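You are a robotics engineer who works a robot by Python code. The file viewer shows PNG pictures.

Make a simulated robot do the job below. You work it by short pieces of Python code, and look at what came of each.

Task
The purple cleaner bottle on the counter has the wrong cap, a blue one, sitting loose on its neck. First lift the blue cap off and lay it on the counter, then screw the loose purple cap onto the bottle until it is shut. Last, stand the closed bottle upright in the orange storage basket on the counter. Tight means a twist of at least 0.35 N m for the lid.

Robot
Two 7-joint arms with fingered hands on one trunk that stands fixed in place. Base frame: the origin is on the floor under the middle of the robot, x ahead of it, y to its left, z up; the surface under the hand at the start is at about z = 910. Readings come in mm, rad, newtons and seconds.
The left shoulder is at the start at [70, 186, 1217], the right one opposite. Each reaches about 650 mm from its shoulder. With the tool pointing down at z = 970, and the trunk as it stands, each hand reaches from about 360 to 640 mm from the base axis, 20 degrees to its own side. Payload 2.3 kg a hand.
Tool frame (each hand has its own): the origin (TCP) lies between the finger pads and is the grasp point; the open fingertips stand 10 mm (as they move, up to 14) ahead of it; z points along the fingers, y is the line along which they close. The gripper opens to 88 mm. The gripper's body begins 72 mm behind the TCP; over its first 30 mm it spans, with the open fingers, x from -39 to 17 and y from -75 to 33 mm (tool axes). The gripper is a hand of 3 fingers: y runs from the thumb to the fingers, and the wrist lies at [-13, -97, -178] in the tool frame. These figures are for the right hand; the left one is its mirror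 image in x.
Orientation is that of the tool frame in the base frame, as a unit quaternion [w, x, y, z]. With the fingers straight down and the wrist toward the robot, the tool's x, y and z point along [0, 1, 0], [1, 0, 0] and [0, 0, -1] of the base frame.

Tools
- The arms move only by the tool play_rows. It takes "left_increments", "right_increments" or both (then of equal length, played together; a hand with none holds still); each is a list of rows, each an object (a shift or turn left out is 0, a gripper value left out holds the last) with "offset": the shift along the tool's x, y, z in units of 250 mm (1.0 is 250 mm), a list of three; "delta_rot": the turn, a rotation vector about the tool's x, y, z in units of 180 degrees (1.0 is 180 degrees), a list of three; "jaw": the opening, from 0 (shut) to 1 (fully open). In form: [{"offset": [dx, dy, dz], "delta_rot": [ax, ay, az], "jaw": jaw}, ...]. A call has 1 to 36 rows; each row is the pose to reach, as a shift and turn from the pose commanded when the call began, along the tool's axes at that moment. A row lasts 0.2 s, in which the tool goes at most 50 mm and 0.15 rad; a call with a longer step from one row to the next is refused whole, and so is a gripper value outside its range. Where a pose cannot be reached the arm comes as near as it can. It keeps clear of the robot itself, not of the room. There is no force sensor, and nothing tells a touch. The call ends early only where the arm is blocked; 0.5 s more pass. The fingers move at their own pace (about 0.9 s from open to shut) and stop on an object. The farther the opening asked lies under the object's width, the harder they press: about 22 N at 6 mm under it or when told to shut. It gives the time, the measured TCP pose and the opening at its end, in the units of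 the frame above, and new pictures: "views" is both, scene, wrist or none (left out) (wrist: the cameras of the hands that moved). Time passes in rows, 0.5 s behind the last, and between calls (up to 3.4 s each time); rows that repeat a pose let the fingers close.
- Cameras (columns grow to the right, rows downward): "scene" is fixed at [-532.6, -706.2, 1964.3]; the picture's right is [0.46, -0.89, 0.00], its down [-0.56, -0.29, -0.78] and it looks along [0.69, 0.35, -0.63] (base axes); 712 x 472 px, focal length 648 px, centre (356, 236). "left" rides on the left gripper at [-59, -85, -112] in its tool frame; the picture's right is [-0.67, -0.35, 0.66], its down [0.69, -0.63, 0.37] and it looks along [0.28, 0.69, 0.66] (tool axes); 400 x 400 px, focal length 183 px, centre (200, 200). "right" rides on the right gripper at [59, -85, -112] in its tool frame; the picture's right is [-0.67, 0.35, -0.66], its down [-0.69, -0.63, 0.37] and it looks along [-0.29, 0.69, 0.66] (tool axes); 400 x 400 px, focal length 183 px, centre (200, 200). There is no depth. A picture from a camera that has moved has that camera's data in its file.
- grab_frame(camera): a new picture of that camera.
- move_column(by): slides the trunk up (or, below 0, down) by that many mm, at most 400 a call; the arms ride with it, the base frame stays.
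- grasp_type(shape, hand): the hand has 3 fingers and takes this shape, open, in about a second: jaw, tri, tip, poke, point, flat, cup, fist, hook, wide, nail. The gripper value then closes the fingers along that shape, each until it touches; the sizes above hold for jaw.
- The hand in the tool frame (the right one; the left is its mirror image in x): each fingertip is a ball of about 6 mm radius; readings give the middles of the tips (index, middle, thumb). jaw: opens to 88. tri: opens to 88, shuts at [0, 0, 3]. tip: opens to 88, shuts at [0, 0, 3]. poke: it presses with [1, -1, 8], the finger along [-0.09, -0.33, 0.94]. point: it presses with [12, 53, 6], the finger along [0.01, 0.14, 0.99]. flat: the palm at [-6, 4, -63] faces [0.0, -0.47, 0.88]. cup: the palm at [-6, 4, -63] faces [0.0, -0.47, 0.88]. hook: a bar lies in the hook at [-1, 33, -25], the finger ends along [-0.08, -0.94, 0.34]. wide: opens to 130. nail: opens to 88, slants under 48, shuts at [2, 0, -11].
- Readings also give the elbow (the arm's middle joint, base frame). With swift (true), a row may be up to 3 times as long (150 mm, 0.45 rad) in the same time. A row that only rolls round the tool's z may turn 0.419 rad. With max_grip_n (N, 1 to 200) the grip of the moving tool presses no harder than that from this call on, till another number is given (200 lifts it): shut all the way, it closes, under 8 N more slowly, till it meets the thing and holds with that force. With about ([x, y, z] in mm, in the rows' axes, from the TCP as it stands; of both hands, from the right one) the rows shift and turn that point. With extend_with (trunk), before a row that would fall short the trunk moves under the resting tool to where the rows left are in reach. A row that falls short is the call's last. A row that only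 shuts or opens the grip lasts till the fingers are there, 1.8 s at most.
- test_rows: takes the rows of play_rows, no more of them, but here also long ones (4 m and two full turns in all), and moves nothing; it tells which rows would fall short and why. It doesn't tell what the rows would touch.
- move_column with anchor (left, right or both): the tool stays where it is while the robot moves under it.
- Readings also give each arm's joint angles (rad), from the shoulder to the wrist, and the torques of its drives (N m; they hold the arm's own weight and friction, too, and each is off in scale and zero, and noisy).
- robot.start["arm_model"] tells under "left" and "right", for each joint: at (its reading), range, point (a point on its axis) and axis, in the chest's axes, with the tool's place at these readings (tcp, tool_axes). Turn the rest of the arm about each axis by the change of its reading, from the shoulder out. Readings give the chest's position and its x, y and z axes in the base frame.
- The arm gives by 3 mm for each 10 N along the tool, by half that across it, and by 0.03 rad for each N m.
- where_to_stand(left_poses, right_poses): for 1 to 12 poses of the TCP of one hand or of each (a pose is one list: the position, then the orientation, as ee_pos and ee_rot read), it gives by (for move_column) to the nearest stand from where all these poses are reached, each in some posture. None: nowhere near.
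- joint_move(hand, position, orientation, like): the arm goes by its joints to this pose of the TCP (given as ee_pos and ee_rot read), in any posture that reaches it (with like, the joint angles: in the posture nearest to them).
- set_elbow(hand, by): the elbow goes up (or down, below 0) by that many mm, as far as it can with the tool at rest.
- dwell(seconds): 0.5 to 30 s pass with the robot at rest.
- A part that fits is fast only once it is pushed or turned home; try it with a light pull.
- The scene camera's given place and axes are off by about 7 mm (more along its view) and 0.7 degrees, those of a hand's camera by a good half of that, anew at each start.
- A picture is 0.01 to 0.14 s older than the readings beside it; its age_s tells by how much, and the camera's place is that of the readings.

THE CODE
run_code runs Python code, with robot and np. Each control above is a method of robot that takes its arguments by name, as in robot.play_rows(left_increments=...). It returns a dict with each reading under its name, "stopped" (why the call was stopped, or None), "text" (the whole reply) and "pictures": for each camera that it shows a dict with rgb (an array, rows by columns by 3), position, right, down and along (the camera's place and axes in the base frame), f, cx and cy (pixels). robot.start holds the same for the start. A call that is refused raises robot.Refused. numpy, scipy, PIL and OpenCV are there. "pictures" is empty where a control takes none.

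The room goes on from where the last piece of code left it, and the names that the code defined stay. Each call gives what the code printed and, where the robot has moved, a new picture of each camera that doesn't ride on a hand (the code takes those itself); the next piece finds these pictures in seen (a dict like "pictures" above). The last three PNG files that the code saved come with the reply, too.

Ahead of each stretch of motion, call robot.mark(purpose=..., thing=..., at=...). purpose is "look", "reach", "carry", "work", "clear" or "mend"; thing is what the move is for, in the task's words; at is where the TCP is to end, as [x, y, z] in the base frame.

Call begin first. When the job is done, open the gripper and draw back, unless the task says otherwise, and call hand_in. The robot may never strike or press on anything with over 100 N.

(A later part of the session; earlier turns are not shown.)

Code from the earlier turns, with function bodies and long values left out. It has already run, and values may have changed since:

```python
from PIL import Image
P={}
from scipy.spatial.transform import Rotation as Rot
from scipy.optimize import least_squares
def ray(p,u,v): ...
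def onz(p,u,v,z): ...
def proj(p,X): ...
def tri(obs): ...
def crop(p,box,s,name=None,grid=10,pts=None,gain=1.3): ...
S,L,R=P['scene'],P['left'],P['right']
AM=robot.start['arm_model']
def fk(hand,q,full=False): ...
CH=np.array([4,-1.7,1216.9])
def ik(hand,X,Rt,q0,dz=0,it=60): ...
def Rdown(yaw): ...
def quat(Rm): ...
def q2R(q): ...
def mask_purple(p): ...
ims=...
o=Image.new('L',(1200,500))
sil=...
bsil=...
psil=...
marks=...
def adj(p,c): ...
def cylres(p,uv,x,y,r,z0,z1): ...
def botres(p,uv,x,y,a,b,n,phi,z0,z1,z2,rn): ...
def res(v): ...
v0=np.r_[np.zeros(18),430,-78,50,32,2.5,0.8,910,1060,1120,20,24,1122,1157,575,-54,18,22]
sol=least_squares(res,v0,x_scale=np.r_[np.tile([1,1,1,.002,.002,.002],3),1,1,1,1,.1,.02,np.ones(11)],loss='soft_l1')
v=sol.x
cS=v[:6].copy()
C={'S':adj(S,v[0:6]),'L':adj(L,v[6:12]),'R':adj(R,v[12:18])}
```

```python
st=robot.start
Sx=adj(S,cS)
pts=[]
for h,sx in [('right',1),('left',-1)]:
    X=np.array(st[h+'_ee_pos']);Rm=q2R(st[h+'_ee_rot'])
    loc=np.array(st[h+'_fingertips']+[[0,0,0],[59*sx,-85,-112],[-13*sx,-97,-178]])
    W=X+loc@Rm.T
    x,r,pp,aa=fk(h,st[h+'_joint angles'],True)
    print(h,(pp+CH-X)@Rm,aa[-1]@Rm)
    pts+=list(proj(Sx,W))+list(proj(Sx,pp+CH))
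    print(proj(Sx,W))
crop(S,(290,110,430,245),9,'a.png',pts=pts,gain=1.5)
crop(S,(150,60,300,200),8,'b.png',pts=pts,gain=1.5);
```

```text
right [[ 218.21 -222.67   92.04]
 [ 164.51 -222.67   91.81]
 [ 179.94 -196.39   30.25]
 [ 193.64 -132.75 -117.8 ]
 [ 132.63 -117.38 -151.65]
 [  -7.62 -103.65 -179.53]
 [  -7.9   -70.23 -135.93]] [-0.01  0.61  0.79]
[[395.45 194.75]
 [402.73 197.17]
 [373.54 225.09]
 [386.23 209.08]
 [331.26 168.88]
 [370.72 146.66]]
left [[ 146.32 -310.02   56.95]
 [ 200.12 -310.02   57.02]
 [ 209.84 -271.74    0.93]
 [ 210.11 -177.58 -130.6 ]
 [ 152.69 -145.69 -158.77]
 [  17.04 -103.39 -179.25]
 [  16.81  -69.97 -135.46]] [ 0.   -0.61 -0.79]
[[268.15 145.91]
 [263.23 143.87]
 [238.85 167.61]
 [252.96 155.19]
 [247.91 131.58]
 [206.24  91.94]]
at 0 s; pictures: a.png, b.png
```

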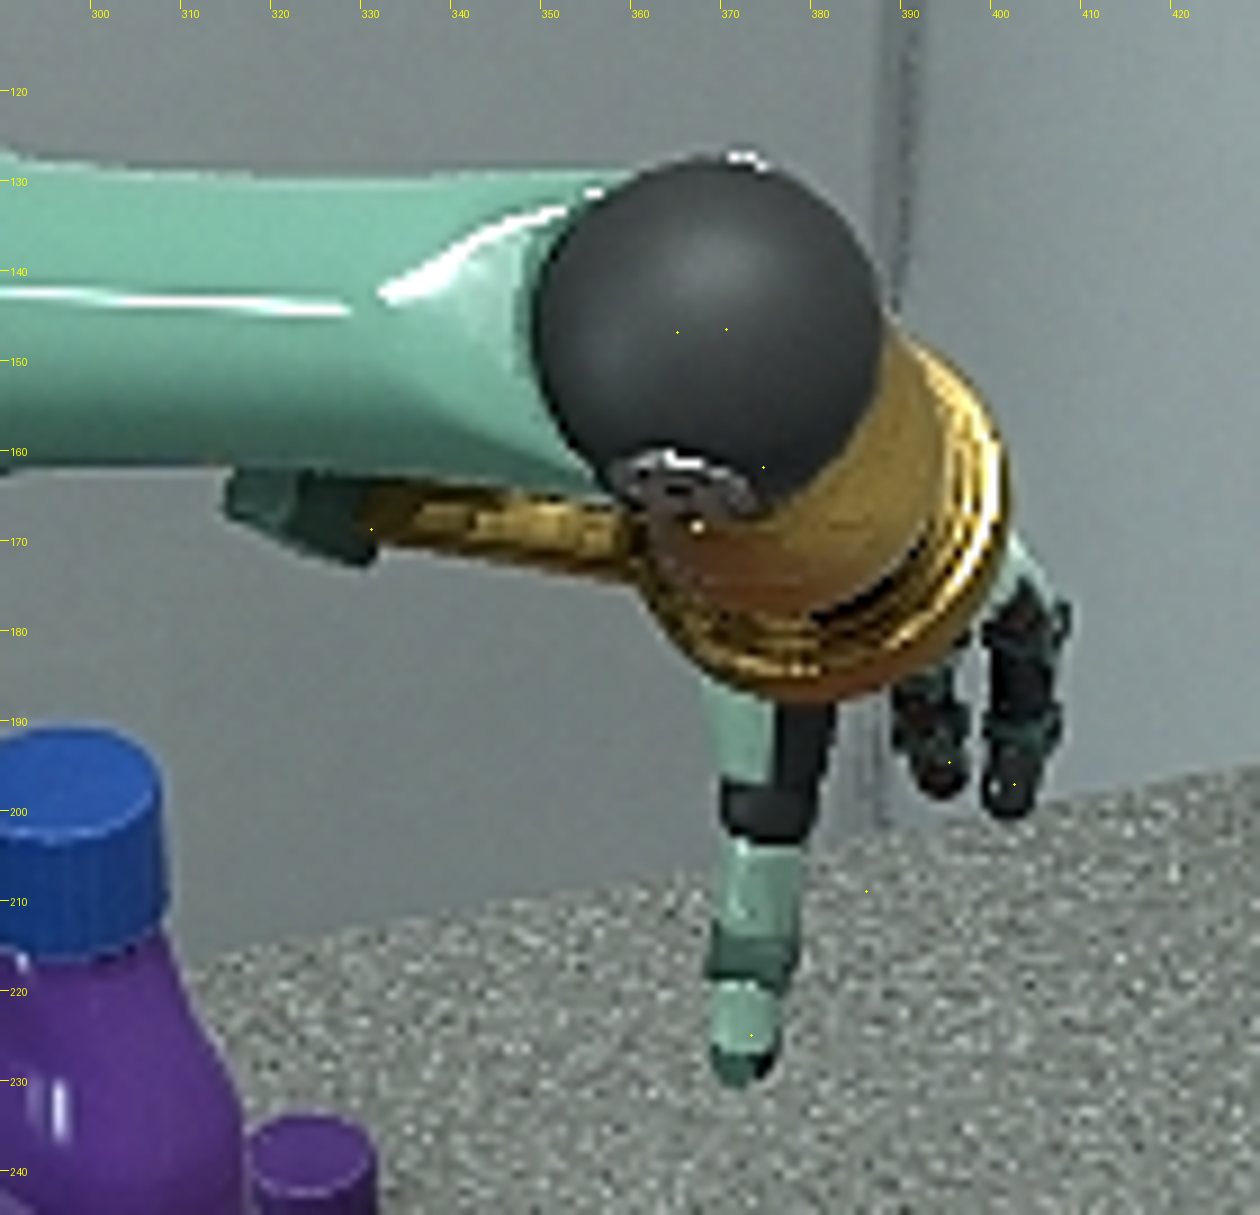

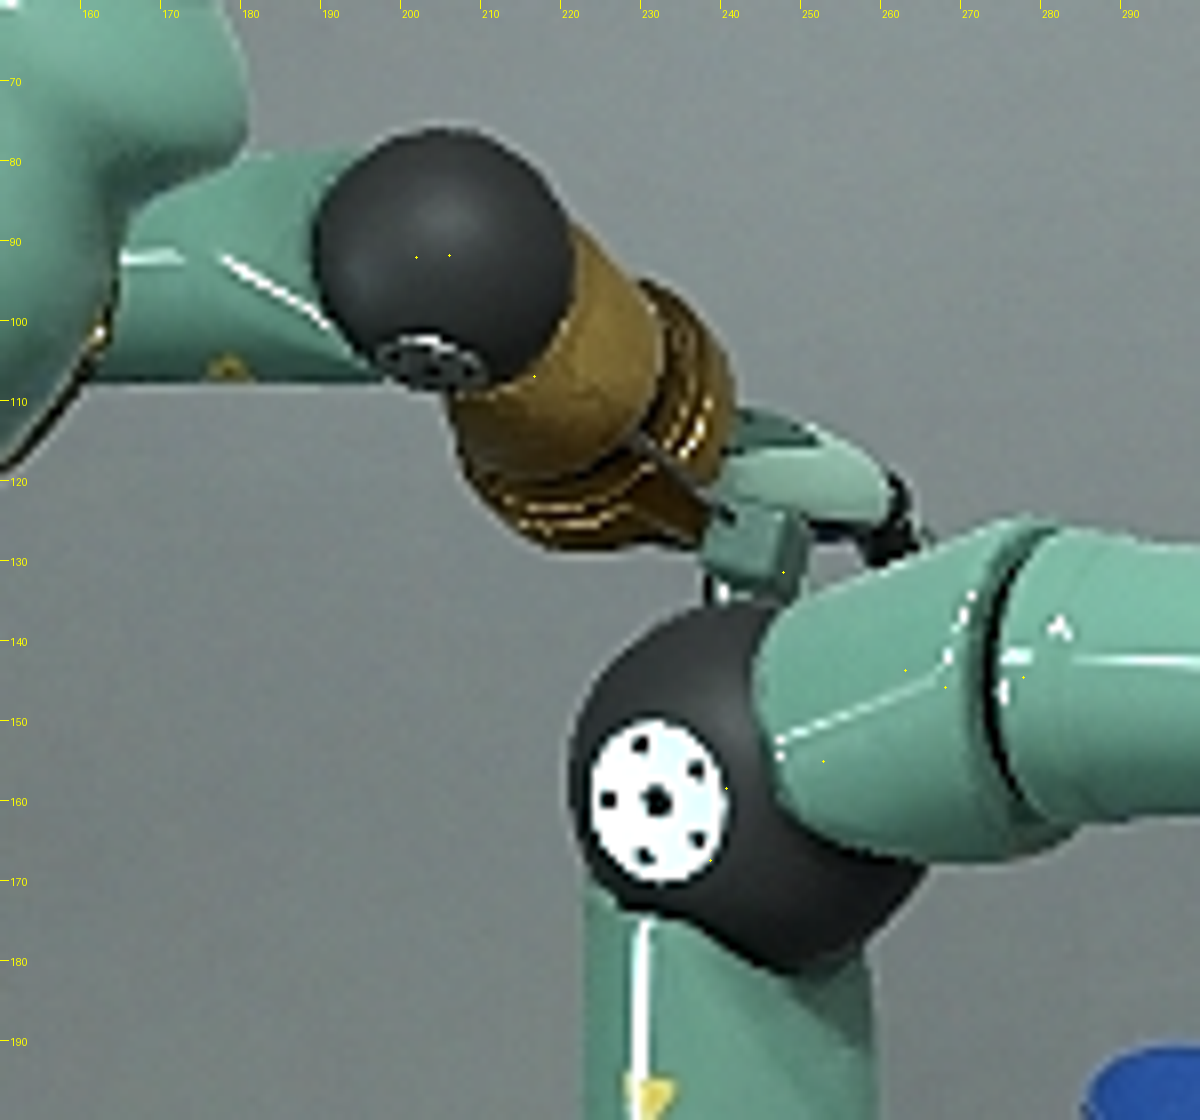

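```python
BX,BY,PHI,Z0=431.8,-79,1.15,911.5
def sd_bottle(Q,bx=BX,by=BY,phi=PHI,top=1150):
    zs=np.linspace(Z0,top,49);s=np.clip((zs-1060)/62,0,1);s=s*s*(3-2*s)
    A=50+(20-50)*s;B=32+(20-32)*s;N=2.5-0.5*s
    dx=Q[:,0]-bx;dy=Q[:,1]-by;e=(dx*np.cos(phi)+dy*np.sin(phi))[:,None];f=(-dx*np.sin(phi)+dy*np.cos(phi))[:,None]
    g=(np.abs(e/A)**N+np.abs(f/B)**N)**(1/N)+1e-9;d=np.hypot(e,f)*(1-1/g)
    return np.hypot(np.maximum(d,0),Q[:,2:3]-zs).min(1)
BKc=np.array([362,-390.]);BKu=np.array([217,-214.])/np.hypot(217,214);BKv=np.array([-BKu[1],BKu[0]])
def sd_basket(Q):
    d=Q[:,:2]-BKc
    q=np.stack([np.abs(d@BKu)-160,np.abs(d@BKv)-90,Q[:,2]-1023],1)
    return np.linalg.norm(np.maximum(q,0),axis=1)
def sd_counter(Q):
    q=np.stack([(Q[:,1]-Q[:,0]+457)/1.414,Q[:,2]-Z0],1);return np.linalg.norm(np.maximum(q,0),axis=1)
def seg(a,b,ra,rb,n): return [(*(np.array(a)*(1-t)+np.array(b)*t),ra*(1-t)+rb*t) for t in np.linspace(0,1,n)]
HB=np.array([(-13,-97,-178,30)]+seg((-13,-75,-148),(-13,-58,-125),34,34,3)+[(-8,-35,-95,28),(-5,0,-80,22),(-5,25,-62,18)]+seg((0,-35,-70),(0,-45,-30),16,10,3)+seg((5,35,-55),(5,53,-25),9,9,3)+seg((-12,35,-55),(-12,53,-25),9,9,3)+[(66,-93,-120,20)]+seg((15,-70,-130),(60,-88,-120),10,10,3))
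def spheres(hand,X,Rm,q=None,dz=0):
    H=HB.copy()
    if hand=='left':H[:,0]*=-1
    Q=np.c_[np.array(X)+H[:,:3]@Rm.T,H[:,3]]
    if q is not None:
        x,r,pp,aa=fk(hand,q,True);pp=pp+CH+[0,0,dz]
        Q=np.vstack([Q,seg(pp[5],pp[3],27,32,8),seg(pp[3],pp[1],33,30,6)])
    return Q
def clear(hand,X,Rm,q=None,dz=0):
    Q=spheres(hand,X,Rm,q,dz)
    return [float((f(Q[:,:3])-Q[:,3]).min().round(0)) for f in (sd_bottle,sd_basket,sd_counter)]
def Rg(yaw,ty=0,tx=0): return Rdown(yaw)@Rot.from_euler('y',ty,degrees=True).as_matrix()@Rot.from_euler('x',tx,degrees=True).as_matrix()
PC=np.array([576,-60,923.])
for hand in ['right','left']:
  out=[]
  for dz in [0,-80]:
    for ty in range(-50,51,10):
      for yaw in range(-90,71,10):
        Rm=Rg(yaw,ty)
        W=PC+Rm@[-13*(1 if hand=='right' else -1),-97,-178]
        sh=np.array([70,-186 if hand=='right' else 186,1217+dz])
        if np.linalg.norm(W-sh)>445: continue
        q,e=ik(hand,PC,Rm,AM[hand]['at'],dz)
        if e<0.01: out.append((min(clear(hand,PC,Rm,q,dz)[:2]),dz,ty,yaw,round(np.linalg.norm(W-sh)),clear(hand,PC,Rm,q,dz),q))
  out.sort(key=lambda a:-a[0])
  print(hand)
  for o in out[:14]:print(o)
```

```text
right
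(15.0, -80, -50, 20, 437, [15.0, 125.0, 15.0], array([ 1.55, -0.37,  0.64,  0.51, -1.89, -1.01,  0.64]))
(10.0, -80, 40, 10, 441, [10.0, 52.0, 14.0], array([ 1.52, -0.07, -0.57,  0.38, -1.52,  0.93,  2.54]))
(7.0, -80, 50, 0, 424, [7.0, 64.0, 9.0], array([ 1.64, -0.13, -0.45,  0.79, -1.23,  0.88,  2.28]))
(3.0, -80, 50, -90, 438, [3.0, 116.0, 9.0], array([ 1.41, -0.36,  0.97,  0.44, -2.19, -1.37,  2.97]))
(-0.0, -80, -40, 20, 430, [-0.0, 142.0, 18.0], array([ 1.73, -0.37,  0.34,  0.67, -1.43, -0.79,  0.7 ]))
(-1.0, 0, 40, 0, 441, [-1.0, 73.0, 14.0], array([ 1.31, -0.1 , -0.62,  0.34, -1.31,  0.69,  2.46]))
(-1.0, -80, 30, 10, 433, [-1.0, 88.0, 18.0], array([ 1.66, -0.18, -0.54,  0.61, -1.62,  0.82,  2.46]))
(-1.0, -80, 40, 0, 418, [-1.0, 88.0, 14.0], array([ 1.74, -0.19, -0.43,  0.87, -1.36,  0.75,  2.29]))
(-2.0, 0, 20, 0, 433, [-2.0, 126.0, 22.0], array([ 1.53, -0.26, -0.44,  0.62, -1.82,  0.43,  2.58]))
(-3.0, 0, 30, -10, 422, [-3.0, 119.0, 18.0], array([ 1.59, -0.2 , -0.22,  0.82, -1.4 ,  0.31,  2.18]))
(-4.0, 0, 10, 10, 440, [-4.0, 123.0, 25.0], array([ 1.44, -0.27, -0.65,  0.4 , -2.  ,  0.54,  2.72]))
(-4.0, -80, 20, 0, 416, [-4.0, 125.0, 22.0], array([ 1.83, -0.34, -0.45,  0.9 , -1.77,  0.54,  2.56]))
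(-6.0, 0, 30, 0, 435, [-6.0, 106.0, 18.0], array([ 1.47, -0.18, -0.43,  0.56, -1.57,  0.54,  2.41]))
(-6.0, 0, 50, -10, 429, [-6.0, 71.0, 9.0], array([ 1.4 , -0.16, -0.49,  0.69, -0.9 ,  0.71,  2.11]))
left
(24.0, -80, 40, -90, 434, [24.0, 234.0, 18.0], array([ 1.71, -0.37, -0.02,  0.61,  1.12, -0.48, -2.29]))
(16.0, -80, -50, 0, 435, [16.0, 247.0, 9.0], array([ 1.3 ,  0.03,  1.61,  0.56,  1.98,  0.4 , -2.71]))
(12.0, 0, 50, -90, 440, [12.0, 228.0, 15.0], array([ 1.27, -0.19,  0.95,  0.41,  0.08, -0.17, -2.43]))
(12.0, -80, 50, -90, 416, [12.0, 228.0, 15.0], array([ 1.67, -0.08,  0.75,  0.9 ,  0.66, -0.03, -2.68]))
(7.0, -80, -20, 10, 444, [7.0, 190.0, 22.0], array([ 1.48, -0.35,  1.16,  0.21,  1.64,  0.73, -2.15]))
(7.0, -80, 40, -80, 427, [7.0, 233.0, 18.0], array([ 1.77, -0.37,  0.17,  0.74,  0.87, -0.23, -2.06]))
(2.0, -80, -30, 20, 428, [2.0, 196.0, 18.0], array([ 1.6 , -0.17,  0.99,  0.71,  1.35,  0.62, -1.37]))
(1.0, -80, -40, 0, 435, [1.0, 231.0, 14.0], array([ 1.41, -0.02,  1.38,  0.57,  1.85,  0.44, -2.46]))
(-2.0, -80, -50, 10, 418, [-2.0, 230.0, 9.0], array([ 1.52,  0.06,  1.01,  0.87,  1.03,  0.14, -1.09]))
(-3.0, -80, -30, 10, 431, [-3.0, 204.0, 18.0], array([ 1.55, -0.11,  1.1 ,  0.66,  1.51,  0.54, -1.78]))
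(-6.0, 0, 50, -80, 436, [-6.0, 222.0, 15.0], array([ 1.34, -0.24,  0.75,  0.54,  0.25,  0.09, -2.29]))
(-6.0, -80, -30, 0, 439, [-6.0, 215.0, 18.0], array([ 1.47, -0.13,  1.31,  0.44,  1.77,  0.57, -2.4 ]))
(-6.0, -80, 50, -80, 412, [-6.0, 222.0, 15.0], array([ 1.67, -0.12,  0.79,  0.95,  0.66,  0.21, -2.59]))
(-7.0, 0, -40, 30, 438, [-7.0, 195.0, 14.0], array([ 1.3 , -0.26,  0.89,  0.49,  0.9 ,  0.48, -0.78]))
at 0 s; pictures: none, as the robot has not moved
```

```python
rs=np.random.RandomState(0)
def sweep(hand,X,dz,y0,ty=0,nseed=4,verbose=False):
    best=None;rng=np.array(AM[hand]['range'])
    for s in range(nseed):
        q0=AM[hand]['at'] if s==0 else rng[:,0]+rs.rand(7)*(rng[:,1]-rng[:,0])
        q1,e=ik(hand,X,Rg(y0,ty),q0,dz,it=80)
        if e>0.01: continue
        lim=[];qs={y0:q1}
        for sg in [1,-1]:
            q=q1;y=y0
            while abs(y-y0)<300:
                qn,e=ik(hand,X,Rg(y+sg*10,ty),q,dz,it=30)
                if e>0.01 or np.abs(qn-q).max()>0.8: break
                q=qn;y+=sg*10;qs[y]=q
            lim.append(y)
        if best is None or lim[0]-lim[1]>best[0]-best[1]: best=(lim[0],lim[1],qs)
    if verbose and best:
        for y in sorted(best[2]): print(y,best[2][y])
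    return best[:2] if best else None
print(sweep('left',(432,-79,1140),60,-10,verbose=True))
print(sweep('right',(432,-79,1140),60,60,verbose=True))
for X in [(432,-79,1140),(390,-125,1140),(420,-200,1140),(460,-190,1140)]:
    for dz in [60,0]:
        print(X,dz,'L',sweep('left',X,dz,-10),'L40',sweep('left',X,dz,-80,ty=40),'R',sweep('right',X,dz,50))
```

```text
-60 [ 1.85  0.14  1.34  1.36  1.78  0.81 -2.97]
-50 [ 1.94  0.12  1.24  1.44  1.69  0.76 -2.65]
-40 [ 2.    0.08  1.18  1.48  1.59  0.78 -2.34]
-30 [ 2.05  0.02  1.15  1.5   1.52  0.84 -2.07]
-20 [ 2.08 -0.04  1.12  1.49  1.5   0.92 -1.85]
-10 [ 2.1  -0.11  1.11  1.45  1.51  1.01 -1.68]
0 [ 2.11 -0.19  1.1   1.38  1.55  1.11 -1.54]
10 [ 2.11 -0.27  1.09  1.29  1.61  1.21 -1.43]
20 [ 2.09 -0.35  1.08  1.16  1.67  1.32 -1.35]
30 [ 1.87 -0.37  1.35  0.99  1.36  1.64 -1.29]
(30, -60)
-110 [ 1.95 -0.37  0.47  0.57 -0.7  -1.9   2.47]
-100 [ 2.09 -0.37  0.43  0.83 -0.66 -1.71  2.38]
-90 [ 2.2  -0.37  0.42  1.02 -0.67 -1.55  2.29]
-80 [ 2.3  -0.37  0.42  1.19 -0.69 -1.39  2.2 ]
-70 [ 2.39 -0.37  0.42  1.34 -0.71 -1.23  2.11]
-60 [ 2.47 -0.37  0.41  1.47 -0.74 -1.07  2.01]
-50 [ 2.54 -0.37  0.39  1.6  -0.77 -0.9   1.91]
-40 [ 2.6  -0.37  0.36  1.7  -0.79 -0.72  1.8 ]
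-30 [ 2.65 -0.36  0.33  1.8  -0.82 -0.55  1.69]
-20 [ 2.69 -0.37  0.28  1.87 -0.79 -0.37  1.51]
-10 [ 2.71 -0.37  0.22  1.92 -0.63 -0.19  1.19]
0 [ 2.7  -0.33  0.18  1.96 -0.1  -0.08  0.48]
10 [ 2.67 -0.18  0.21  1.96 -0.23 -0.04  0.34]
20 [ 2.63 -0.02  0.26  1.95 -0.36 -0.05  0.2 ]
30 [ 2.57  0.15  0.33  1.91 -0.47 -0.11  0.04]
40 [ 2.49  0.31  0.43  1.86 -0.55 -0.22 -0.14]
50 [ 2.39  0.44  0.56  1.78 -0.59 -0.37 -0.35]
60 [ 2.28  0.52  0.69  1.68 -0.58 -0.53 -0.58]
70 [ 2.17  0.56  0.83  1.57 -0.57 -0.69 -0.78]
80 [ 2.07  0.56  0.93  1.45 -0.55 -0.86 -0.98]
90 [ 1.99  0.52  1.01  1.31 -0.52 -1.03 -1.17]
100 [ 1.93  0.46  1.07  1.15 -0.5  -1.2  -1.34]
110 [ 1.87  0.38  1.11  0.98 -0.49 -1.38 -1.51]
120 [ 1.82  0.27  1.13  0.78 -0.5  -1.56 -1.69]
130 [ 1.76  0.12  1.14  0.49 -0.52 -1.78 -1.88]
(130, -110)
(432, -79, 1140) 60 L (30, -100) L40 (-30, -160) R (50, -110)
(432, -79, 1140) 0 L (20, -50) L40 (-30, -160) R (120, 10)
(390, -125, 1140) 60 L (10, -110) L40 (-50, -170) R (190, -170)
(390, -125, 1140) 0 L (10, -60) L40 (-50, -160) R (150, -140)
(420, -200, 1140) 60 L None L40 (-80, -90) R (140, -150)
(420, -200, 1140) 0 L None L40 (-80, -80) R (120, -20)
(460, -190, 1140) 60 L None L40 (-80, -80) R (100, -120)
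(460, -190, 1140) 0 L None L40 (-80, -120) R (100, -110)
at 0 s; pictures: none, as the robot has not moved
```

```python
from scipy.spatial.transform import Slerp
CMD={h:(np.array(st[h+'_ee_pos'],float),q2R(st[h+'_ee_rot'])) for h in ['left','right']}
def rows_of(hand,poses,base=None):
    X0,R0=base or CMD[hand];out=[]
    for p in poses:
        d={'offset':[float(a) for a in R0.T@(np.array(p[0],float)-X0)/250],'delta_rot':[float(a) for a in Rot.from_matrix(R0.T@p[1]).as_rotvec()/np.pi]}
        if len(p)>2 and p[2] is not None: d['jaw']=float(p[2])
        out.append(d)
    return out
def RL(yaw=-24,ty=78): return Rg(yaw,-ty)
print(RL())
T=(415,-115,1140)
seq=[((400,-130,1240),Rg(15)),((432,-79,1200),Rg(15)),((432,-79,1140),Rg(15)),((432,-79,1195),Rg(15)),((545,-160,1050),Rg(10)),((545,-160,930),Rg(10)),((560,-110,990),Rg(10)),((576,-60,923),Rg(10)),((560,-65,1000),Rg(10)),((470,-115,1190),Rg(60)),((415,-115,1180),Rg(120)),(T,Rg(120))]+[(T,Rg(y)) for y in [80,40,0,-40,-80,-100]]
r=robot.test_rows(right_increments=rows_of('right',seq));print(r['text'])
seqL=[((420,50,1200),RL(-12,40)),((465,-5,1040),RL()),((432,-79,1035),RL()),((432,-79,1050),RL()),((350,20,1050),RL()),((415,-115,1035),RL())]
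r=robot.test_rows(left_increments=rows_of('left',seqL));print(r['text'])
```

```text
[[ 0.08  0.91 -0.4 ]
 [ 0.19 -0.41 -0.89]
 [-0.98  0.   -0.21]]
right hand would fall short: row 1, 2, 3, 4, 5, 6, 7, 8, 9, 10, 15, 16, 17, 18 (row 1: the arm would meet the robot's body; short by 190.0 mm and 0.192 rad; no clear posture reaches the last pose from here; it does with the tool turned by [0.262, -0.052, 0.0] rad about the base axes; with extend_with the robot looks for a place from which the rows are in reach)
right fingertips at the last pose, as now bent (base frame): [[410.0, -162.0, 1137.0], [396.0, -161.0, 1136.0], [422.0, -64.0, 1138.0]]
left hand would fall short: row 2 (row 2: joint 3, 7 at its end (1 is at the shoulder); short by 11.0 mm and 0.035 rad; another posture of the arm reaches the last pose; with extend_with the robot looks for a place from which the rows are in reach)
left fingertips at the last pose, as now bent (base frame): [[457.0, -135.0, 1040.0], [459.0, -134.0, 1026.0], [367.0, -93.0, 1035.0]]
at 0 s; pictures: scene
```

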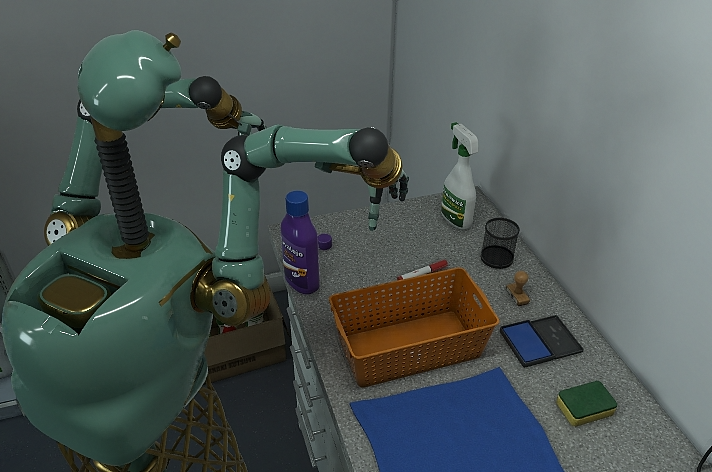

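```python
def test(left=None,right=None,show=True):
    n=max(len(left or []),len(right or []));kw={}
    if left: kw['left_increments']=rows_of('left',left+[left[-1]]*(n-len(left)))
    if right: kw['right_increments']=rows_of('right',right+[right[-1]]*(n-len(right)))
    r=robot.test_rows(**kw)
    t='\n'.join(l for l in r['text'].split('\n') if 'fingertips' not in l)
    if show: print(t)
    return t
for ty in [90,78,65,50,40]:
    print(ty);test(left=[((420,50,1200),RL(-12,ty/2)),((465,-5,1045),RL(-24,ty)),((432,-79,1035),RL(-24,ty)),((350,20,1050),RL(-24,ty)),((415,-115,1035),RL(-24,ty))])
def allik(hand,X,Rm,dz=0,n=12):
    rng=np.array(AM[hand]['range']);out=[]
    for s in range(n):
        q,e=ik(hand,X,Rm,rng[:,0]+rs.rand(7)*(rng[:,1]-rng[:,0]),dz,it=80)
        if e<0.01: out.append((fk(hand,q,True)[2][3]+CH+[0,0,dz],q))
    out.sort(key=lambda a:a[0][2])
    for o in out:print(o)
allik('left',(432,-79,1035),RL())
for k in range(1,8):
    print(k);test(left=seqL[:3],right=seq[:k])
```

```text
90
left hand would fall short: row 2, 3, 4, 5 (row 2: joint 3, 7 at its end (1 is at the shoulder); short by 23.0 mm and 0.105 rad; another posture of the arm reaches the last pose; with extend_with the robot looks for a place from which the rows are in reach)
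78
left hand would fall short: row 2 (row 2: joint 3, 7 at its end (1 is at the shoulder); short by 9.0 mm and 0.035 rad; another posture of the arm reaches the last pose; with extend_with the robot looks for a place from which the rows are in reach)
65
every row is in reach
50
every row is in reach
40
every row is in reach
(array([ 266.01,  259.62, 1121.94]), array([ 1.11,  0.43,  1.62,  1.24, -0.21, -0.48, -0.38]))
(array([ 266.87,  259.74, 1123.84]), array([ 1.13,  0.43,  1.6 ,  1.24, -0.17, -0.48, -0.4 ]))
(array([ 293.18,  234.5 , 1192.06]), array([ 1.53,  0.29,  0.85,  1.24,  1.04, -0.67, -1.13]))
(array([ 299.41,  195.07, 1221.87]), array([ 1.68,  0.08,  0.43,  1.24,  1.49, -0.93, -1.25]))
(array([ 286.85,  111.55, 1228.54]), array([ 1.73, -0.36, -0.24,  1.24, -1.05,  1.4 ,  2.01]))
(array([ 296.4 ,  151.47, 1233.13]), array([ 1.74, -0.14,  0.09,  1.24,  1.82, -1.18, -1.22]))
1
left hand would fall short: row 2 (row 2: joint 3, 7 at its end (1 is at the shoulder); short by 11.0 mm and 0.035 rad; another posture of the arm reaches the last pose; with extend_with the robot looks for a place from which the rows are in reach)
right hand would fall short: row 1, 2, 3 (row 1: the arm would meet the robot's body; short by 190.0 mm and 0.192 rad; another posture of the arm reaches the last pose; with extend_with the robot looks for a place from which the rows are in reach)
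2
left hand would fall short: row 2 (row 2: joint 3, 7 at its end (1 is at the shoulder); short by 11.0 mm and 0.035 rad; another posture of the arm reaches the last pose; with extend_with the robot looks for a place from which the rows are in reach)
right hand would fall short: row 1, 2, 3 (row 1: the arm would meet the robot's body; short by 190.0 mm and 0.192 rad; another posture of the arm reaches the last pose; with extend_with the robot looks for a place from which the rows are in reach)
3
left hand would fall short: row 2 (row 2: joint 3, 7 at its end (1 is at the shoulder); short by 11.0 mm and 0.035 rad; another posture of the arm reaches the last pose; with extend_with the robot looks for a place from which the rows are in reach)
right hand would fall short: row 1, 2, 3 (row 1: the arm would meet the robot's body; short by 190.0 mm and 0.192 rad; another posture of the arm reaches the last pose; with extend_with the robot looks for a place from which the rows are in reach)
4
left hand would fall short: row 2 (row 2: joint 3, 7 at its end (1 is at the shoulder); short by 11.0 mm and 0.035 rad; another posture of the arm reaches the last pose; with extend_with the robot looks for a place from which the rows are in reach)
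right hand would fall short: row 1, 2, 3, 4 (row 1: the arm would meet the robot's body; short by 190.0 mm and 0.192 rad; another posture of the arm reaches the last pose; with extend_with the robot looks for a place from which the rows are in reach)
5
left hand would fall short: row 2 (row 2: joint 3, 7 at its end (1 is at the shoulder); short by 11.0 mm and 0.035 rad; another posture of the arm reaches the last pose; with extend_with the robot looks for a place from which the rows are in reach)
right hand would fall short: row 1, 2, 3, 4, 5 (row 1: the arm would meet the robot's body; short by 190.0 mm and 0.192 rad; another posture of the arm reaches the last pose; with extend_with the robot looks for a place from which the rows are in reach)
6
left hand would fall short: row 2 (row 2: joint 3, 7 at its end (1 is at the shoulder); short by 11.0 mm and 0.035 rad; another posture of the arm reaches the last pose; with extend_with the robot looks for a place from which the rows are in reach)
right hand would fall short: row 1, 2, 3, 4, 5, 6 (row 1: the arm would meet the robot's body; short by 190.0 mm and 0.192 rad; another posture of the arm reaches the last pose; with extend_with the robot looks for a place from which the rows are in reach)
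7
left hand would fall short: row 2 (row 2: joint 3, 7 at its end (1 is at the shoulder); short by 11.0 mm and 0.035 rad; another posture of the arm reaches the last pose; with extend_with the robot looks for a place from which the rows are in reach)
right hand would fall short: row 1, 2, 3, 4, 5, 6, 7 (row 1: the arm would meet the robot's body; short by 190.0 mm and 0.192 rad; another posture of the arm reaches the last pose; with extend_with the robot looks for a place from which the rows are in reach)
at 0 s; pictures: scene
```

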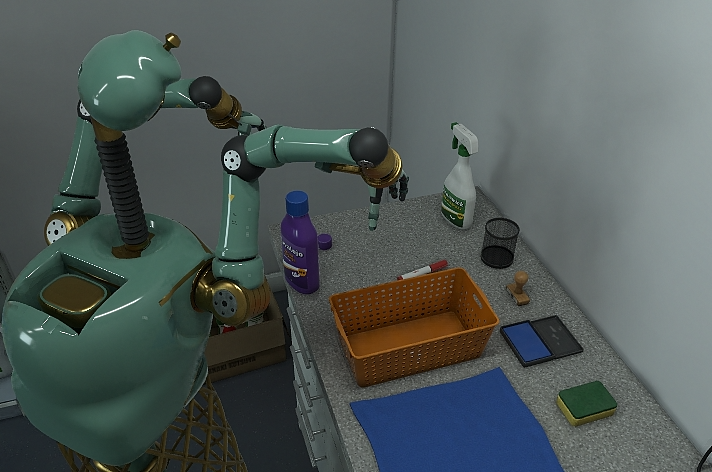

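```python
Lh=[((420,50,1200),RL(-12,32)),((465,-5,1060),RL(-24,65)),((432,-79,1035),RL(-24,65))]
for w in [((380,-330,1250),Rg(0)),((400,-300,1230),Rg(20)),((400,-280,1220),Rg(40)),((350,-330,1200),Rg(20)),((380,-300,1230),Rg(60))]:
  for y in [15,45,80]:
    print(w[0],round(np.degrees(np.arctan2(w[1][1,1],w[1][0,1]))),y,end=': ');test(left=Lh,right=[w,((430,-170,1200),Rg(y)),((432,-79,1195),Rg(y)),((432,-79,1140),Rg(y))])
allik('right',(432,-79,1195),Rg(15),n=16);print()
allik('right',(432,-79,1195),Rg(50),n=16);print()
allik('right',(576,-60,923),Rg(10),dz=-30,n=16)
```

```text
(380, -330, 1250) 0 15: right hand would fall short: row 2, 3 (row 2: the arm would meet the robot's body; short by 117.0 mm and 0.175 rad; another posture of the arm reaches the last pose; with extend_with the robot looks for a place from which the rows are in reach)
(380, -330, 1250) 0 45: right hand would fall short: row 3 (row 3: the arm would meet the robot's body; short by 34.0 mm and 0.0 rad; another posture of the arm reaches the last pose; with extend_with the robot looks for a place from which the rows are in reach)
(380, -330, 1250) 0 80: every row is in reach
(400, -300, 1230) 20 15: right hand would fall short: row 2, 3 (row 2: the arm would meet the robot's body; short by 73.0 mm and 0.052 rad; another posture of the arm reaches the last pose; with extend_with the robot looks for a place from which the rows are in reach)
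(400, -300, 1230) 20 45: right hand would fall short: row 3 (row 3: the arm would meet the robot's body; short by 56.0 mm and 0.0 rad; another posture of the arm reaches the last pose; with extend_with the robot looks for a place from which the rows are in reach)
(400, -300, 1230) 20 80: every row is in reach
(400, -280, 1220) 40 15: right hand would fall short: row 2, 3 (row 2: the arm would meet the robot's body; short by 46.0 mm and 0.175 rad; another posture of the arm reaches the last pose; with extend_with the robot looks for a place from which the rows are in reach)
(400, -280, 1220) 40 45: right hand would fall short: row 3 (row 3: the arm would meet the robot's body; short by 56.0 mm and 0.0 rad; another posture of the arm reaches the last pose; with extend_with the robot looks for a place from which the rows are in reach)
(400, -280, 1220) 40 80: every row is in reach
(350, -330, 1200) 20 15: right hand would fall short: row 2, 3 (row 2: the arm would meet the robot's body; short by 81.0 mm and 0.035 rad; another posture of the arm reaches the last pose; with extend_with the robot looks for a place from which the rows are in reach)
(350, -330, 1200) 20 45: right hand would fall short: row 3 (row 3: the arm would meet the robot's body; short by 57.0 mm and 0.0 rad; another posture of the arm reaches the last pose; with extend_with the robot looks for a place from which the rows are in reach)
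(350, -330, 1200) 20 80: every row is in reach
(380, -300, 1230) 60 15: right hand would fall short: row 2 (row 2: the arm would meet the robot's body; short by 34.0 mm and 0.192 rad; another posture of the arm reaches the last pose; with extend_with the robot looks for a place from which the rows are in reach)
(380, -300, 1230) 60 45: right hand would fall short: row 3 (row 3: the arm would meet the robot's body; short by 57.0 mm and 0.0 rad; another posture of the arm reaches the last pose; with extend_with the robot looks for a place from which the rows are in reach)
(380, -300, 1230) 60 80: every row is in reach
(array([ 265.55, -290.12, 1276.97]), array([ 1.82,  0.57,  1.92,  1.73,  1.35,  1.62, -2.26]))
(array([ 258.21, -294.13, 1291.61]), array([ 1.92,  0.59,  1.8 ,  1.73,  1.42,  1.53, -2.25]))
(array([ 249.01, -296.97, 1308.66]), array([-1.11,  2.54, -1.49,  1.73,  1.5 ,  1.43, -2.24]))
(array([ 239.  , -296.95, 1326.09]), array([-0.99,  2.54, -1.65,  1.73, -1.56, -1.33,  0.91]))
(array([ 238.5 , -296.96, 1326.87]), array([-0.99,  2.54, -1.66,  1.73,  1.59,  1.32, -2.23]))
(array([ 191.08, -264.64, 1395.7 ]), array([ 2.61,  0.43,  0.84,  1.73, -1.12, -0.87,  0.79]))
(array([ 135.29, -103.37, 1421.52]), array([ 2.93, -0.37, -0.05,  1.73, -2.38,  0.66,  2.55]))
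(array([ 162.24, -217.32, 1425.19]), array([ 2.81,  0.19,  0.49,  1.73, -0.63, -0.61,  0.48]))

(array([ 267.03, -297.52, 1254.48]), array([ 1.7 ,  0.6 ,  2.08,  1.54, -1.54, -1.51,  0.12]))
(array([ 255.13, -306.45, 1279.39]), array([ 1.86,  0.65,  1.83,  1.55, -1.39, -1.36,  0.1 ]))
(array([ 218.88, -298.99, 1350.65]), array([-0.79,  2.54, -2.05,  1.55, -0.9 , -0.97, -0.09]))
(array([ 218.78, -299.  , 1350.75]), array([-0.79,  2.54, -2.05,  1.55, -0.9 , -0.97, -0.09]))
(array([ 207.36, -286.35, 1371.3 ]), array([2.48, 0.53, 0.88, 1.55, 2.46, 0.87, 2.93]))
(array([ 205.28, -283.23, 1375.11]), array([2.5 , 0.51, 0.83, 1.55, 2.5 , 0.85, 2.9 ]))
(array([ 195.69, -266.86, 1391.46]), array([2.6 , 0.42, 0.66, 1.55, 2.74, 0.78, 2.74]))
(array([ 192.73, -260.12, 1396.51]), array([2.62, 0.39, 0.6 , 1.54, 2.83, 0.77, 2.68]))
(array([ 175.53, -113.35, 1407.97]), array([ 2.73, -0.35, -0.3 ,  1.54, -2.03,  1.11,  1.75]))

(array([ 291.  , -177.67, 1125.61]), array([ 1.26,  0.06,  1.9 ,  0.63,  0.88,  0.9 , -2.68]))
(array([ 292.58, -179.27, 1131.42]), array([ 1.3 ,  0.07,  1.76,  0.63,  0.99,  0.87, -2.65]))
(array([ 292.95, -179.37, 1132.87]), array([ 1.31,  0.07,  1.73,  0.62,  1.01,  0.86, -2.64]))
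(array([ 298.18, -163.45, 1175.73]), array([ 1.59, -0.03,  0.71,  0.63,  2.  ,  0.53, -2.61]))
(array([ 289.77, -119.41, 1184.51]), array([ 1.66, -0.32, -0.29,  0.62,  0.46, -0.42, -0.14]))
(array([ 295.28, -141.63, 1186.12]), array([ 1.66, -0.17,  0.2 ,  0.62,  2.75,  0.41, -2.88]))
(array([ 295.35, -141.99, 1186.27]), array([ 1.66, -0.17,  0.21,  0.63,  2.74,  0.41, -2.87]))
(array([ 292.09, -127.63, 1186.45]), array([ 1.67, -0.27, -0.1 ,  0.62,  0.14, -0.4 ,  0.01]))
at 0 s; pictures: scene
```

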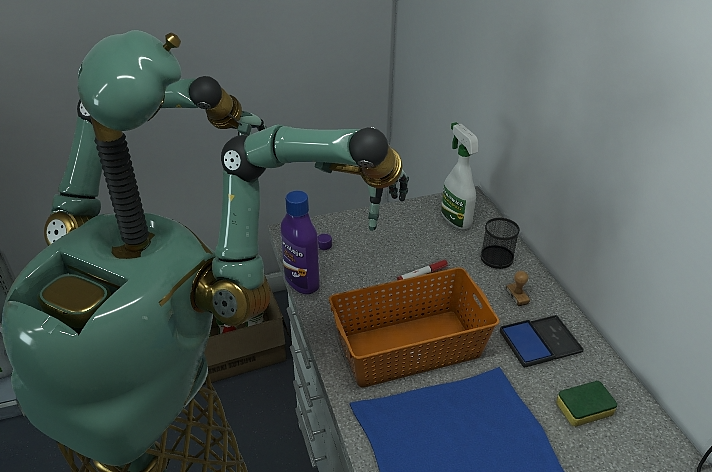

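```python
q0=np.array(st['right_joint angles'])
for X,y,like in [((425,-110,1240),30,[2.5,0.4,0.7,1.7,-0.9,-0.8,0.3]),((425,-110,1240),30,[2.2,0.55,1.3,1.7,-1.3,-1.1,0.5])]:
    q1,e=ik('right',X,Rg(y),like);print(q1,e)
    for t in np.linspace(0,1,9):
        q=q0+(q1-q0)*t;x,r,pp,aa=fk('right',q,True);print(round(t,2),x+CH,r[:,2],'elbow',pp[3]+CH,clear('right',x+CH,r,q))
# current family twisting range
for y in [130,120]:
  for ye in [40,20,0,-30]:
    print(y,ye,end=' ');test(left=Lh,right=[((400,-280,1220),Rg(40)),((430,-170,1200),Rg(80)),((415,-115,1180),Rg(y)),((415,-115,1140),Rg(y)),((415,-115,1140),Rg(60)),((415,-115,1140),Rg(ye))])
```

```text
[ 2.68  0.54  0.81  1.58 -0.8  -0.96  0.18] 5.412391807861171e-05
0.0 [ 287.24 -346.68 1310.48] [ 0.01 -0.   -1.  ] elbow [ 159.92 -157.46 1426.7 ] [309.0, 243.0, 307.0]
0.12 [ 370.11 -366.41 1282.18] [ 0.18 -0.12 -0.98] elbow [ 167.9  -178.28 1424.88] [290.0, 243.0, 307.0]
0.25 [ 445.35 -362.46 1261.03] [ 0.36 -0.17 -0.92] elbow [ 174.52 -197.23 1421.42] [277.0, 242.0, 307.0]
0.38 [ 502.81 -343.29 1245.74] [ 0.48 -0.2  -0.85] elbow [ 179.48 -214.43 1417.08] [222.0, 219.0, 307.0]
0.5 [ 537.64 -313.56 1231.95] [ 0.51 -0.21 -0.83] elbow [ 182.56 -230.19 1412.42] [173.0, 208.0, 307.0]
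0.62 [ 548.11 -272.56 1218.24] [ 0.46 -0.19 -0.87] elbow [ 183.58 -245.02 1407.83] [136.0, 209.0, 303.0]
0.75 [ 533.08 -219.4  1209.74] [ 0.33 -0.13 -0.93] elbow [ 182.44 -259.48 1403.41] [125.0, 220.0, 302.0]
0.88 [ 491.56 -160.16 1215.36] [ 0.17 -0.05 -0.98] elbow [ 179.08 -274.09 1399.  ] [104.0, 238.0, 307.0]
1.0 [ 424.99 -110.   1240.  ] [ 0.  0. -1.] elbow [ 173.52 -289.26 1394.19] [107.0, 243.0, 307.0]
[ 2.34  0.69  1.36  1.58 -1.21 -1.25  0.39] 2.69647398691949e-05
0.0 [ 287.24 -346.68 1310.48] [ 0.01 -0.   -1.  ] elbow [ 159.92 -157.46 1426.7 ] [309.0, 243.0, 307.0]
0.12 [ 375.96 -361.38 1253.38] [ 0.09 -0.1  -0.99] elbow [ 178.13 -182.1  1419.83] [269.0, 243.0, 307.0]
0.25 [ 454.21 -340.8  1200.83] [ 0.22 -0.13 -0.97] elbow [ 193.62 -203.95 1409.91] [232.0, 189.0, 301.0]
0.38 [ 511.39 -297.05 1162.48] [ 0.31 -0.13 -0.94] elbow [ 205.75 -223.35 1398.59] [166.0, 151.0, 258.0]
0.5 [ 542.58 -243.4  1142.33] [ 0.35 -0.11 -0.93] elbow [ 214.19 -241.14 1387.13] [100.0, 155.0, 235.0]
0.62 [ 547.01 -189.84 1140.97] [ 0.32 -0.09 -0.94] elbow [ 218.83 -258.33 1376.3 ] [62.0, 183.0, 235.0]
0.75 [ 526.33 -143.99 1158.43] [ 0.23 -0.05 -0.97] elbow [ 219.62 -275.93 1366.23] [64.0, 212.0, 257.0]
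0.88 [ 483.96 -114.27 1193.48] [ 0.11 -0.01 -0.99] elbow [ 216.52 -294.59 1356.54] [66.0, 236.0, 298.0]
1.0 [ 425. -110. 1240.] [ 0.  0. -1.] elbow [ 209.44 -314.48 1346.5 ] [107.0, 238.0, 307.0]
130 40 every row is in reach
130 20 every row is in reach
130 0 right hand would fall short: row 6 (row 6: the arm would meet the robot's body; short by 0.0 mm and 0.157 rad; another posture of the arm reaches the last pose; with extend_with the robot looks for a place from which the rows are in reach)
130 -30 right hand would fall short: row 6 (row 6: the arm would meet the robot's body; short by 0.0 mm and 0.698 rad; another posture of the arm reaches the last pose; with extend_with the robot looks for a place from which the rows are in reach)
120 40 every row is in reach
120 20 every row is in reach
120 0 every row is in reach
120 -30 right hand would fall short: row 6 (row 6: the arm would meet the robot's body; short by 0.0 mm and 0.663 rad; another posture of the arm reaches the last pose; with extend_with the robot looks for a place from which the rows are in reach)
at 0 s; pictures: scene
```

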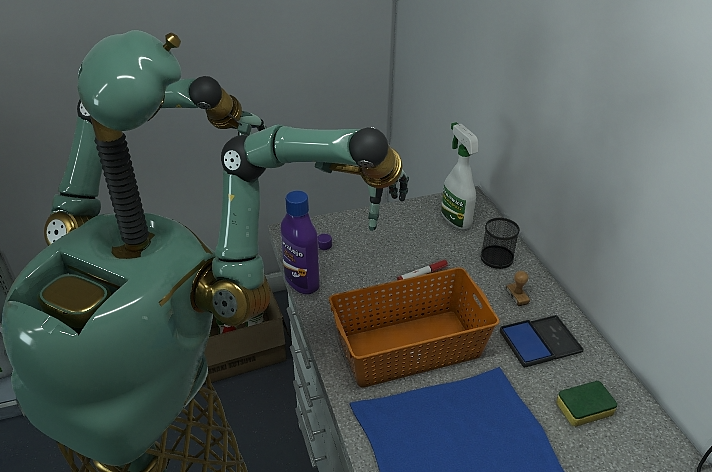

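```python
from scipy.interpolate import PchipInterpolator
LOG=[]
def path(hand,wps,vmax=35,wmax=0.13,n=None,base=None,ease=True):
    """smooth path through waypoints (pos,R[,jaw]) from the commanded pose"""
    X0,R0=base or CMD[hand]
    Xs=np.array([X0]+[w[0] for w in wps],float);Rs=Rot.from_matrix([R0]+[w[1] for w in wps])
    cost=np.maximum(np.linalg.norm(np.diff(Xs,axis=0),axis=1)/vmax,(Rs[:-1].inv()*Rs[1:]).magnitude()/wmax)+1e-3
    s=np.r_[0,np.cumsum(cost)]
    fx=PchipInterpolator(s,Xs) if len(s)>2 else (lambda t:Xs[0]+np.outer(t/s[-1],Xs[1]-Xs[0]))
    fr=Slerp(s,Rs)
    js=[JAW[hand]]
    for w in wps: js.append(w[2] if len(w)>2 and w[2] is not None else js[-1])
    N=n or int(np.ceil(s[-1]))+(2 if ease else 0)
    vv=np.ones(N)
    if ease and N>=4: vv[0]=vv[-1]=0.35;vv[1]=vv[-2]=0.75
    t=np.minimum(np.cumsum(vv)/vv.sum()*s[-1],s[-1])
    return [(x,r,j) for x,r,j in zip(fx(t),fr(t).as_matrix(),np.interp(t,s,js))]
JAW={'left':1.0,'right':1.0}
def meas(r,h): return np.array(r[h+'_ee_pos']),q2R(r[h+'_ee_rot'])
def report(r):
    print('t',r['time_s'],'stopped',r['stopped'],'chest',r['chest position'])
    for h in ['left','right']:
        X,Rm=meas(r,h)
        print(h,X,'err',X-CMD[h][0],'rot err deg',np.degrees(Rot.from_matrix(Rm@CMD[h][1].T).as_rotvec()),'w',r[h+'_gripper_width'],'tips',r[h+'_fingertips'])
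        print('   q',r[h+'_joint angles'],'tau',r[h+'_joint torques'],'elbow',r[h+'_elbow'])
def play(left=None,right=None,**kw):
    global last
    n=max(len(left or []),len(right or []));a={}
    if left: left=left+[left[-1]]*(n-len(left));a['left_increments']=rows_of('left',left)
    if right: right=right+[right[-1]]*(n-len(right));a['right_increments']=rows_of('right',right)
    r=robot.play_rows(**a,**kw);last=r
    for h,p in [('left',left),('right',right)]:
        if p:
            CMD[h]=(np.array(p[-1][0],float),p[-1][1])
            for w in p:
                if len(w)>2 and w[2] is not None: JAW[h]=w[2]
    report(r)
    if r['stopped'] or 'short' in r['text']: print(r['text'])
    LOG.append(r);return r
def snap(tag,cams=('scene','left','right')):
    out={}
    for c in cams:
        r=robot.grab_frame(camera=c);p=dict(r['pictures'][c])
        if c!='scene': p['hand']=meas(last,c);p['tips']=last[c+'_fingertips']
        out[c]=p
    SN[tag]=out;return out
SN={}
for c in ['left','right']: P[c]['hand']=meas(st,c);P[c]['tips']=st[c+'_fingertips']
SN['start']=P
RLG=RL(-24,65)
pl=path('left',[((435,25,1190),RL(-12,32)),((463,-8,1045),RLG)])
print(len(pl),[clear('left',p[0],p[1])[0] for p in pl],[float(sd_bottle(p[0]+np.array([[0,50,3],[0,-50,3]])@p[1].T,top=1160).min().round()) for p in pl])
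t=test(left=pl)
if 'every row' in t:
    robot.mark(purpose='reach',thing='purple cleaner bottle',at=[463,-8,1045])
    r=play(left=pl)
    s=snap('lpre',('scene','left'));crop(s['left'],(0,0,400,400),3,'a.png',grid=20)
```

```text
12 [142.0, 137.0, 130.0, 122.0, 114.0, 106.0, 98.0, 93.0, 84.0, 67.0, 58.0, 56.0] [117.0, 112.0, 106.0, 100.0, 95.0, 90.0, 86.0, 84.0, 66.0, 52.0, 46.0, 45.0]
every row is in reach
t 3.0 stopped None chest [5.8, -0.3, 1216.8]
left [ 462.5   -7.3 1044.6] err [-0.5  0.7 -0.4] rot err deg [0.07 0.19 0.16] w 87.8 tips [[-4.9, 48.2, 2.3], [8.7, 50.4, 2.3], [-0.7, -50.4, 1.0]]
   q [0.979, 0.527, 2.133, 1.258, 2.054, 0.808, -2.991] tau [9.01, -0.39, 3.54, 1.58, 0.3, -0.32, -0.02] elbow [248.4, 288.9, 1110.5]
right [ 292.  -349.2 1308.1] err [-0.5  1.4  0.2] rot err deg [0. 0. 0.] w 87.6 tips [[4.6, 48.8, 1.8], [-9.2, 49.6, 3.0], [0.3, -49.3, 1.1]]
   q [2.735, -0.218, -1.559, 1.583, -2.077, 1.662, 1.758] tau [2.58, -0.97, -1.03, -2.16, 0.43, -0.04, 0.1] elbow [157.8, -159.1, 1424.4]
at 3 s; pictures: scene, a.png
```

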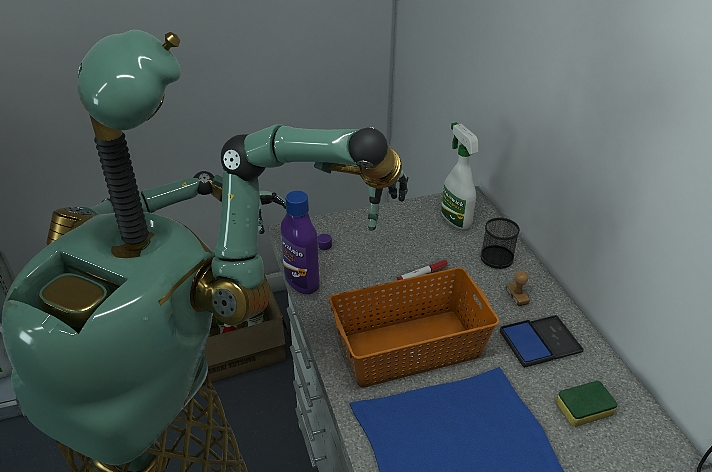

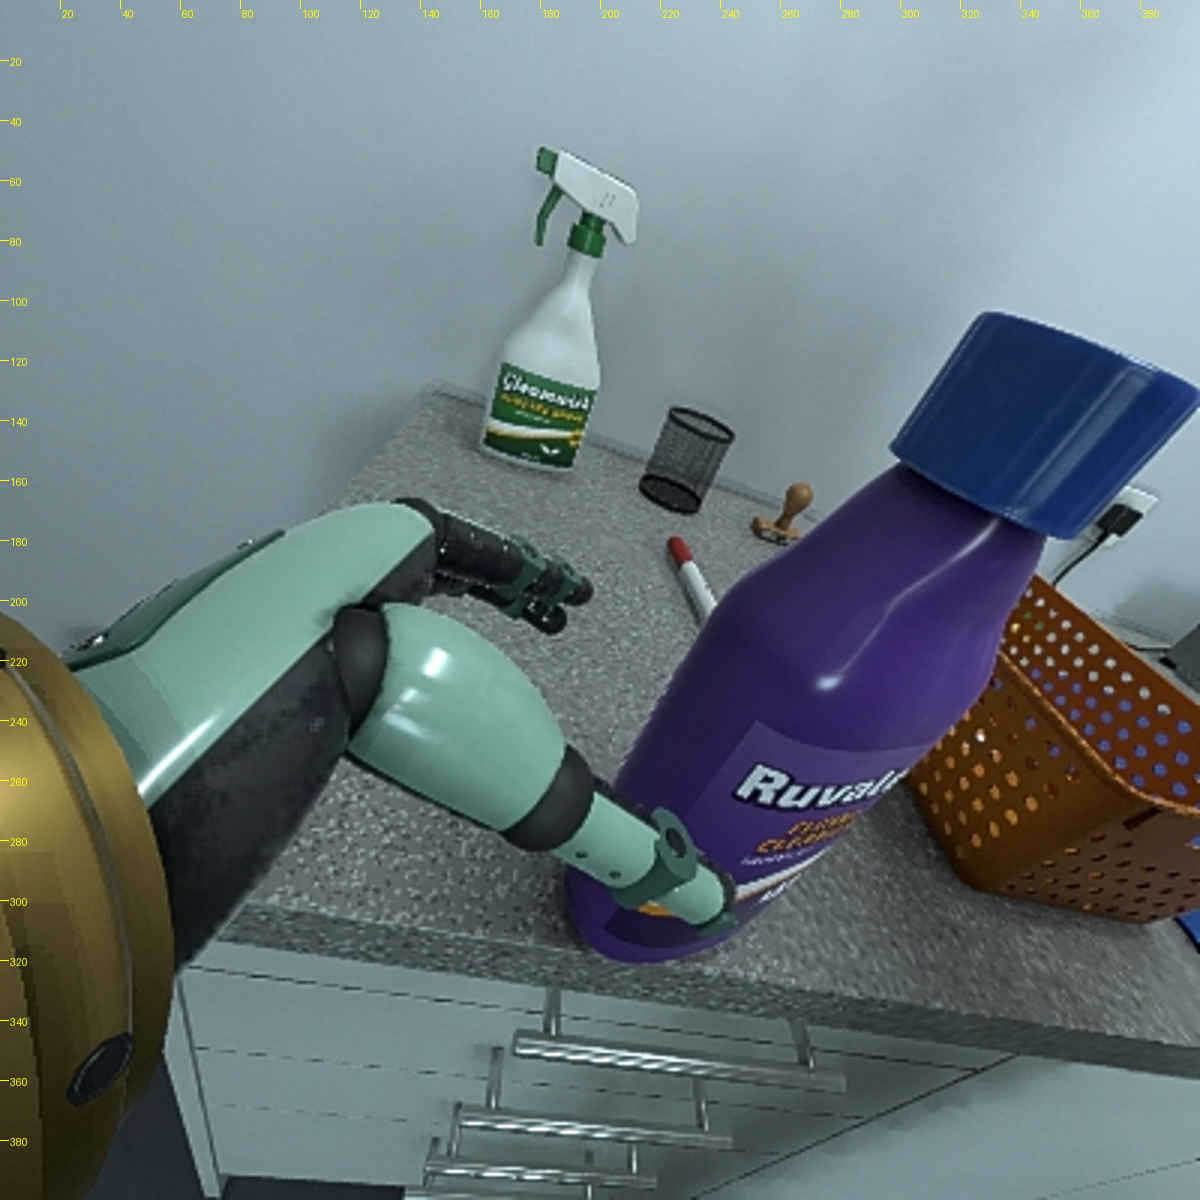

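```python
Xt=np.array([430,-88,1215.]);Rt=Rg(30)
q1,e=ik('right',Xt,Rt,[2.68,0.54,0.81,1.58,-0.8,-0.96,0.18]);print(q1,e)
q0=np.array(last['right_joint angles'])
for t in np.linspace(0,1,11):
    q=q0+(q1-q0)*t;x,r_,pp,aa=fk('right',q,True);print((x+CH).round(),sd_bottle(x+CH+np.array([[0,50,3],[0,-50,3]])@r_.T,top=1160).min().round(),end='; ')
robot.mark(purpose='reach',thing='blue cap',at=list(map(float,Xt)))
r=robot.joint_move(hand='right',position=list(map(float,Xt)),orientation=quat(Rt),like=list(map(float,q1)));last=r
CMD['right']=(Xt,Rt);report(r)
s=snap('rpre');crop(s['right'],(0,0,400,400),3,'a.png',grid=20)
```

```text
[ 2.64  0.48  0.79  1.63 -0.83 -0.85  0.26] 8.035274448245852e-05
[ 286. -348. 1310.] 303.0; [ 351. -363. 1285.] 288.0; [ 413. -361. 1263.] 275.0; [ 466. -348. 1246.] 266.0; [ 507. -326. 1231.] 249.0; [ 534. -298. 1217.] 222.0; [ 545. -263. 1204.] 189.0; [ 541. -222. 1194.] 146.0; [ 520. -175. 1190.] 96.0; [ 482. -128. 1196.] 53.0; [ 430.  -88. 1215.] 57.0; t 8.2 stopped None chest [5.9, -0.3, 1217.3]
left [ 463.4   -5.8 1044.5] err [ 0.4  2.2 -0.5] rot err deg [0.07 0.19 0.16] w 87.8 tips [[-4.9, 48.2, 2.3], [8.7, 50.4, 2.3], [-0.7, -50.4, 1.0]]
   q [0.981, 0.531, 2.129, 1.267, 2.053, 0.805, -2.986] tau [8.43, -0.31, 3.96, 1.53, 0.31, -0.22, 0.01] elbow [246.5, 284.1, 1113.2]
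right [ 430.9  -87.3 1215.3] err [0.9 0.7 0.3] rot err deg [-0.04  0.16 -0.  ] w 87.9 tips [[4.6, 48.8, 1.8], [-9.2, 49.6, 3.0], [0.3, -49.3, 1.1]]
   q [2.66, 0.499, 0.812, 1.663, -0.864, -0.86, 0.298] tau [5.38, 0.03, 1.68, -1.78, -0.05, 0.38, 0.09] elbow [181.8, -281.9, 1391.9]
at 8 s; pictures: scene, a.png
```

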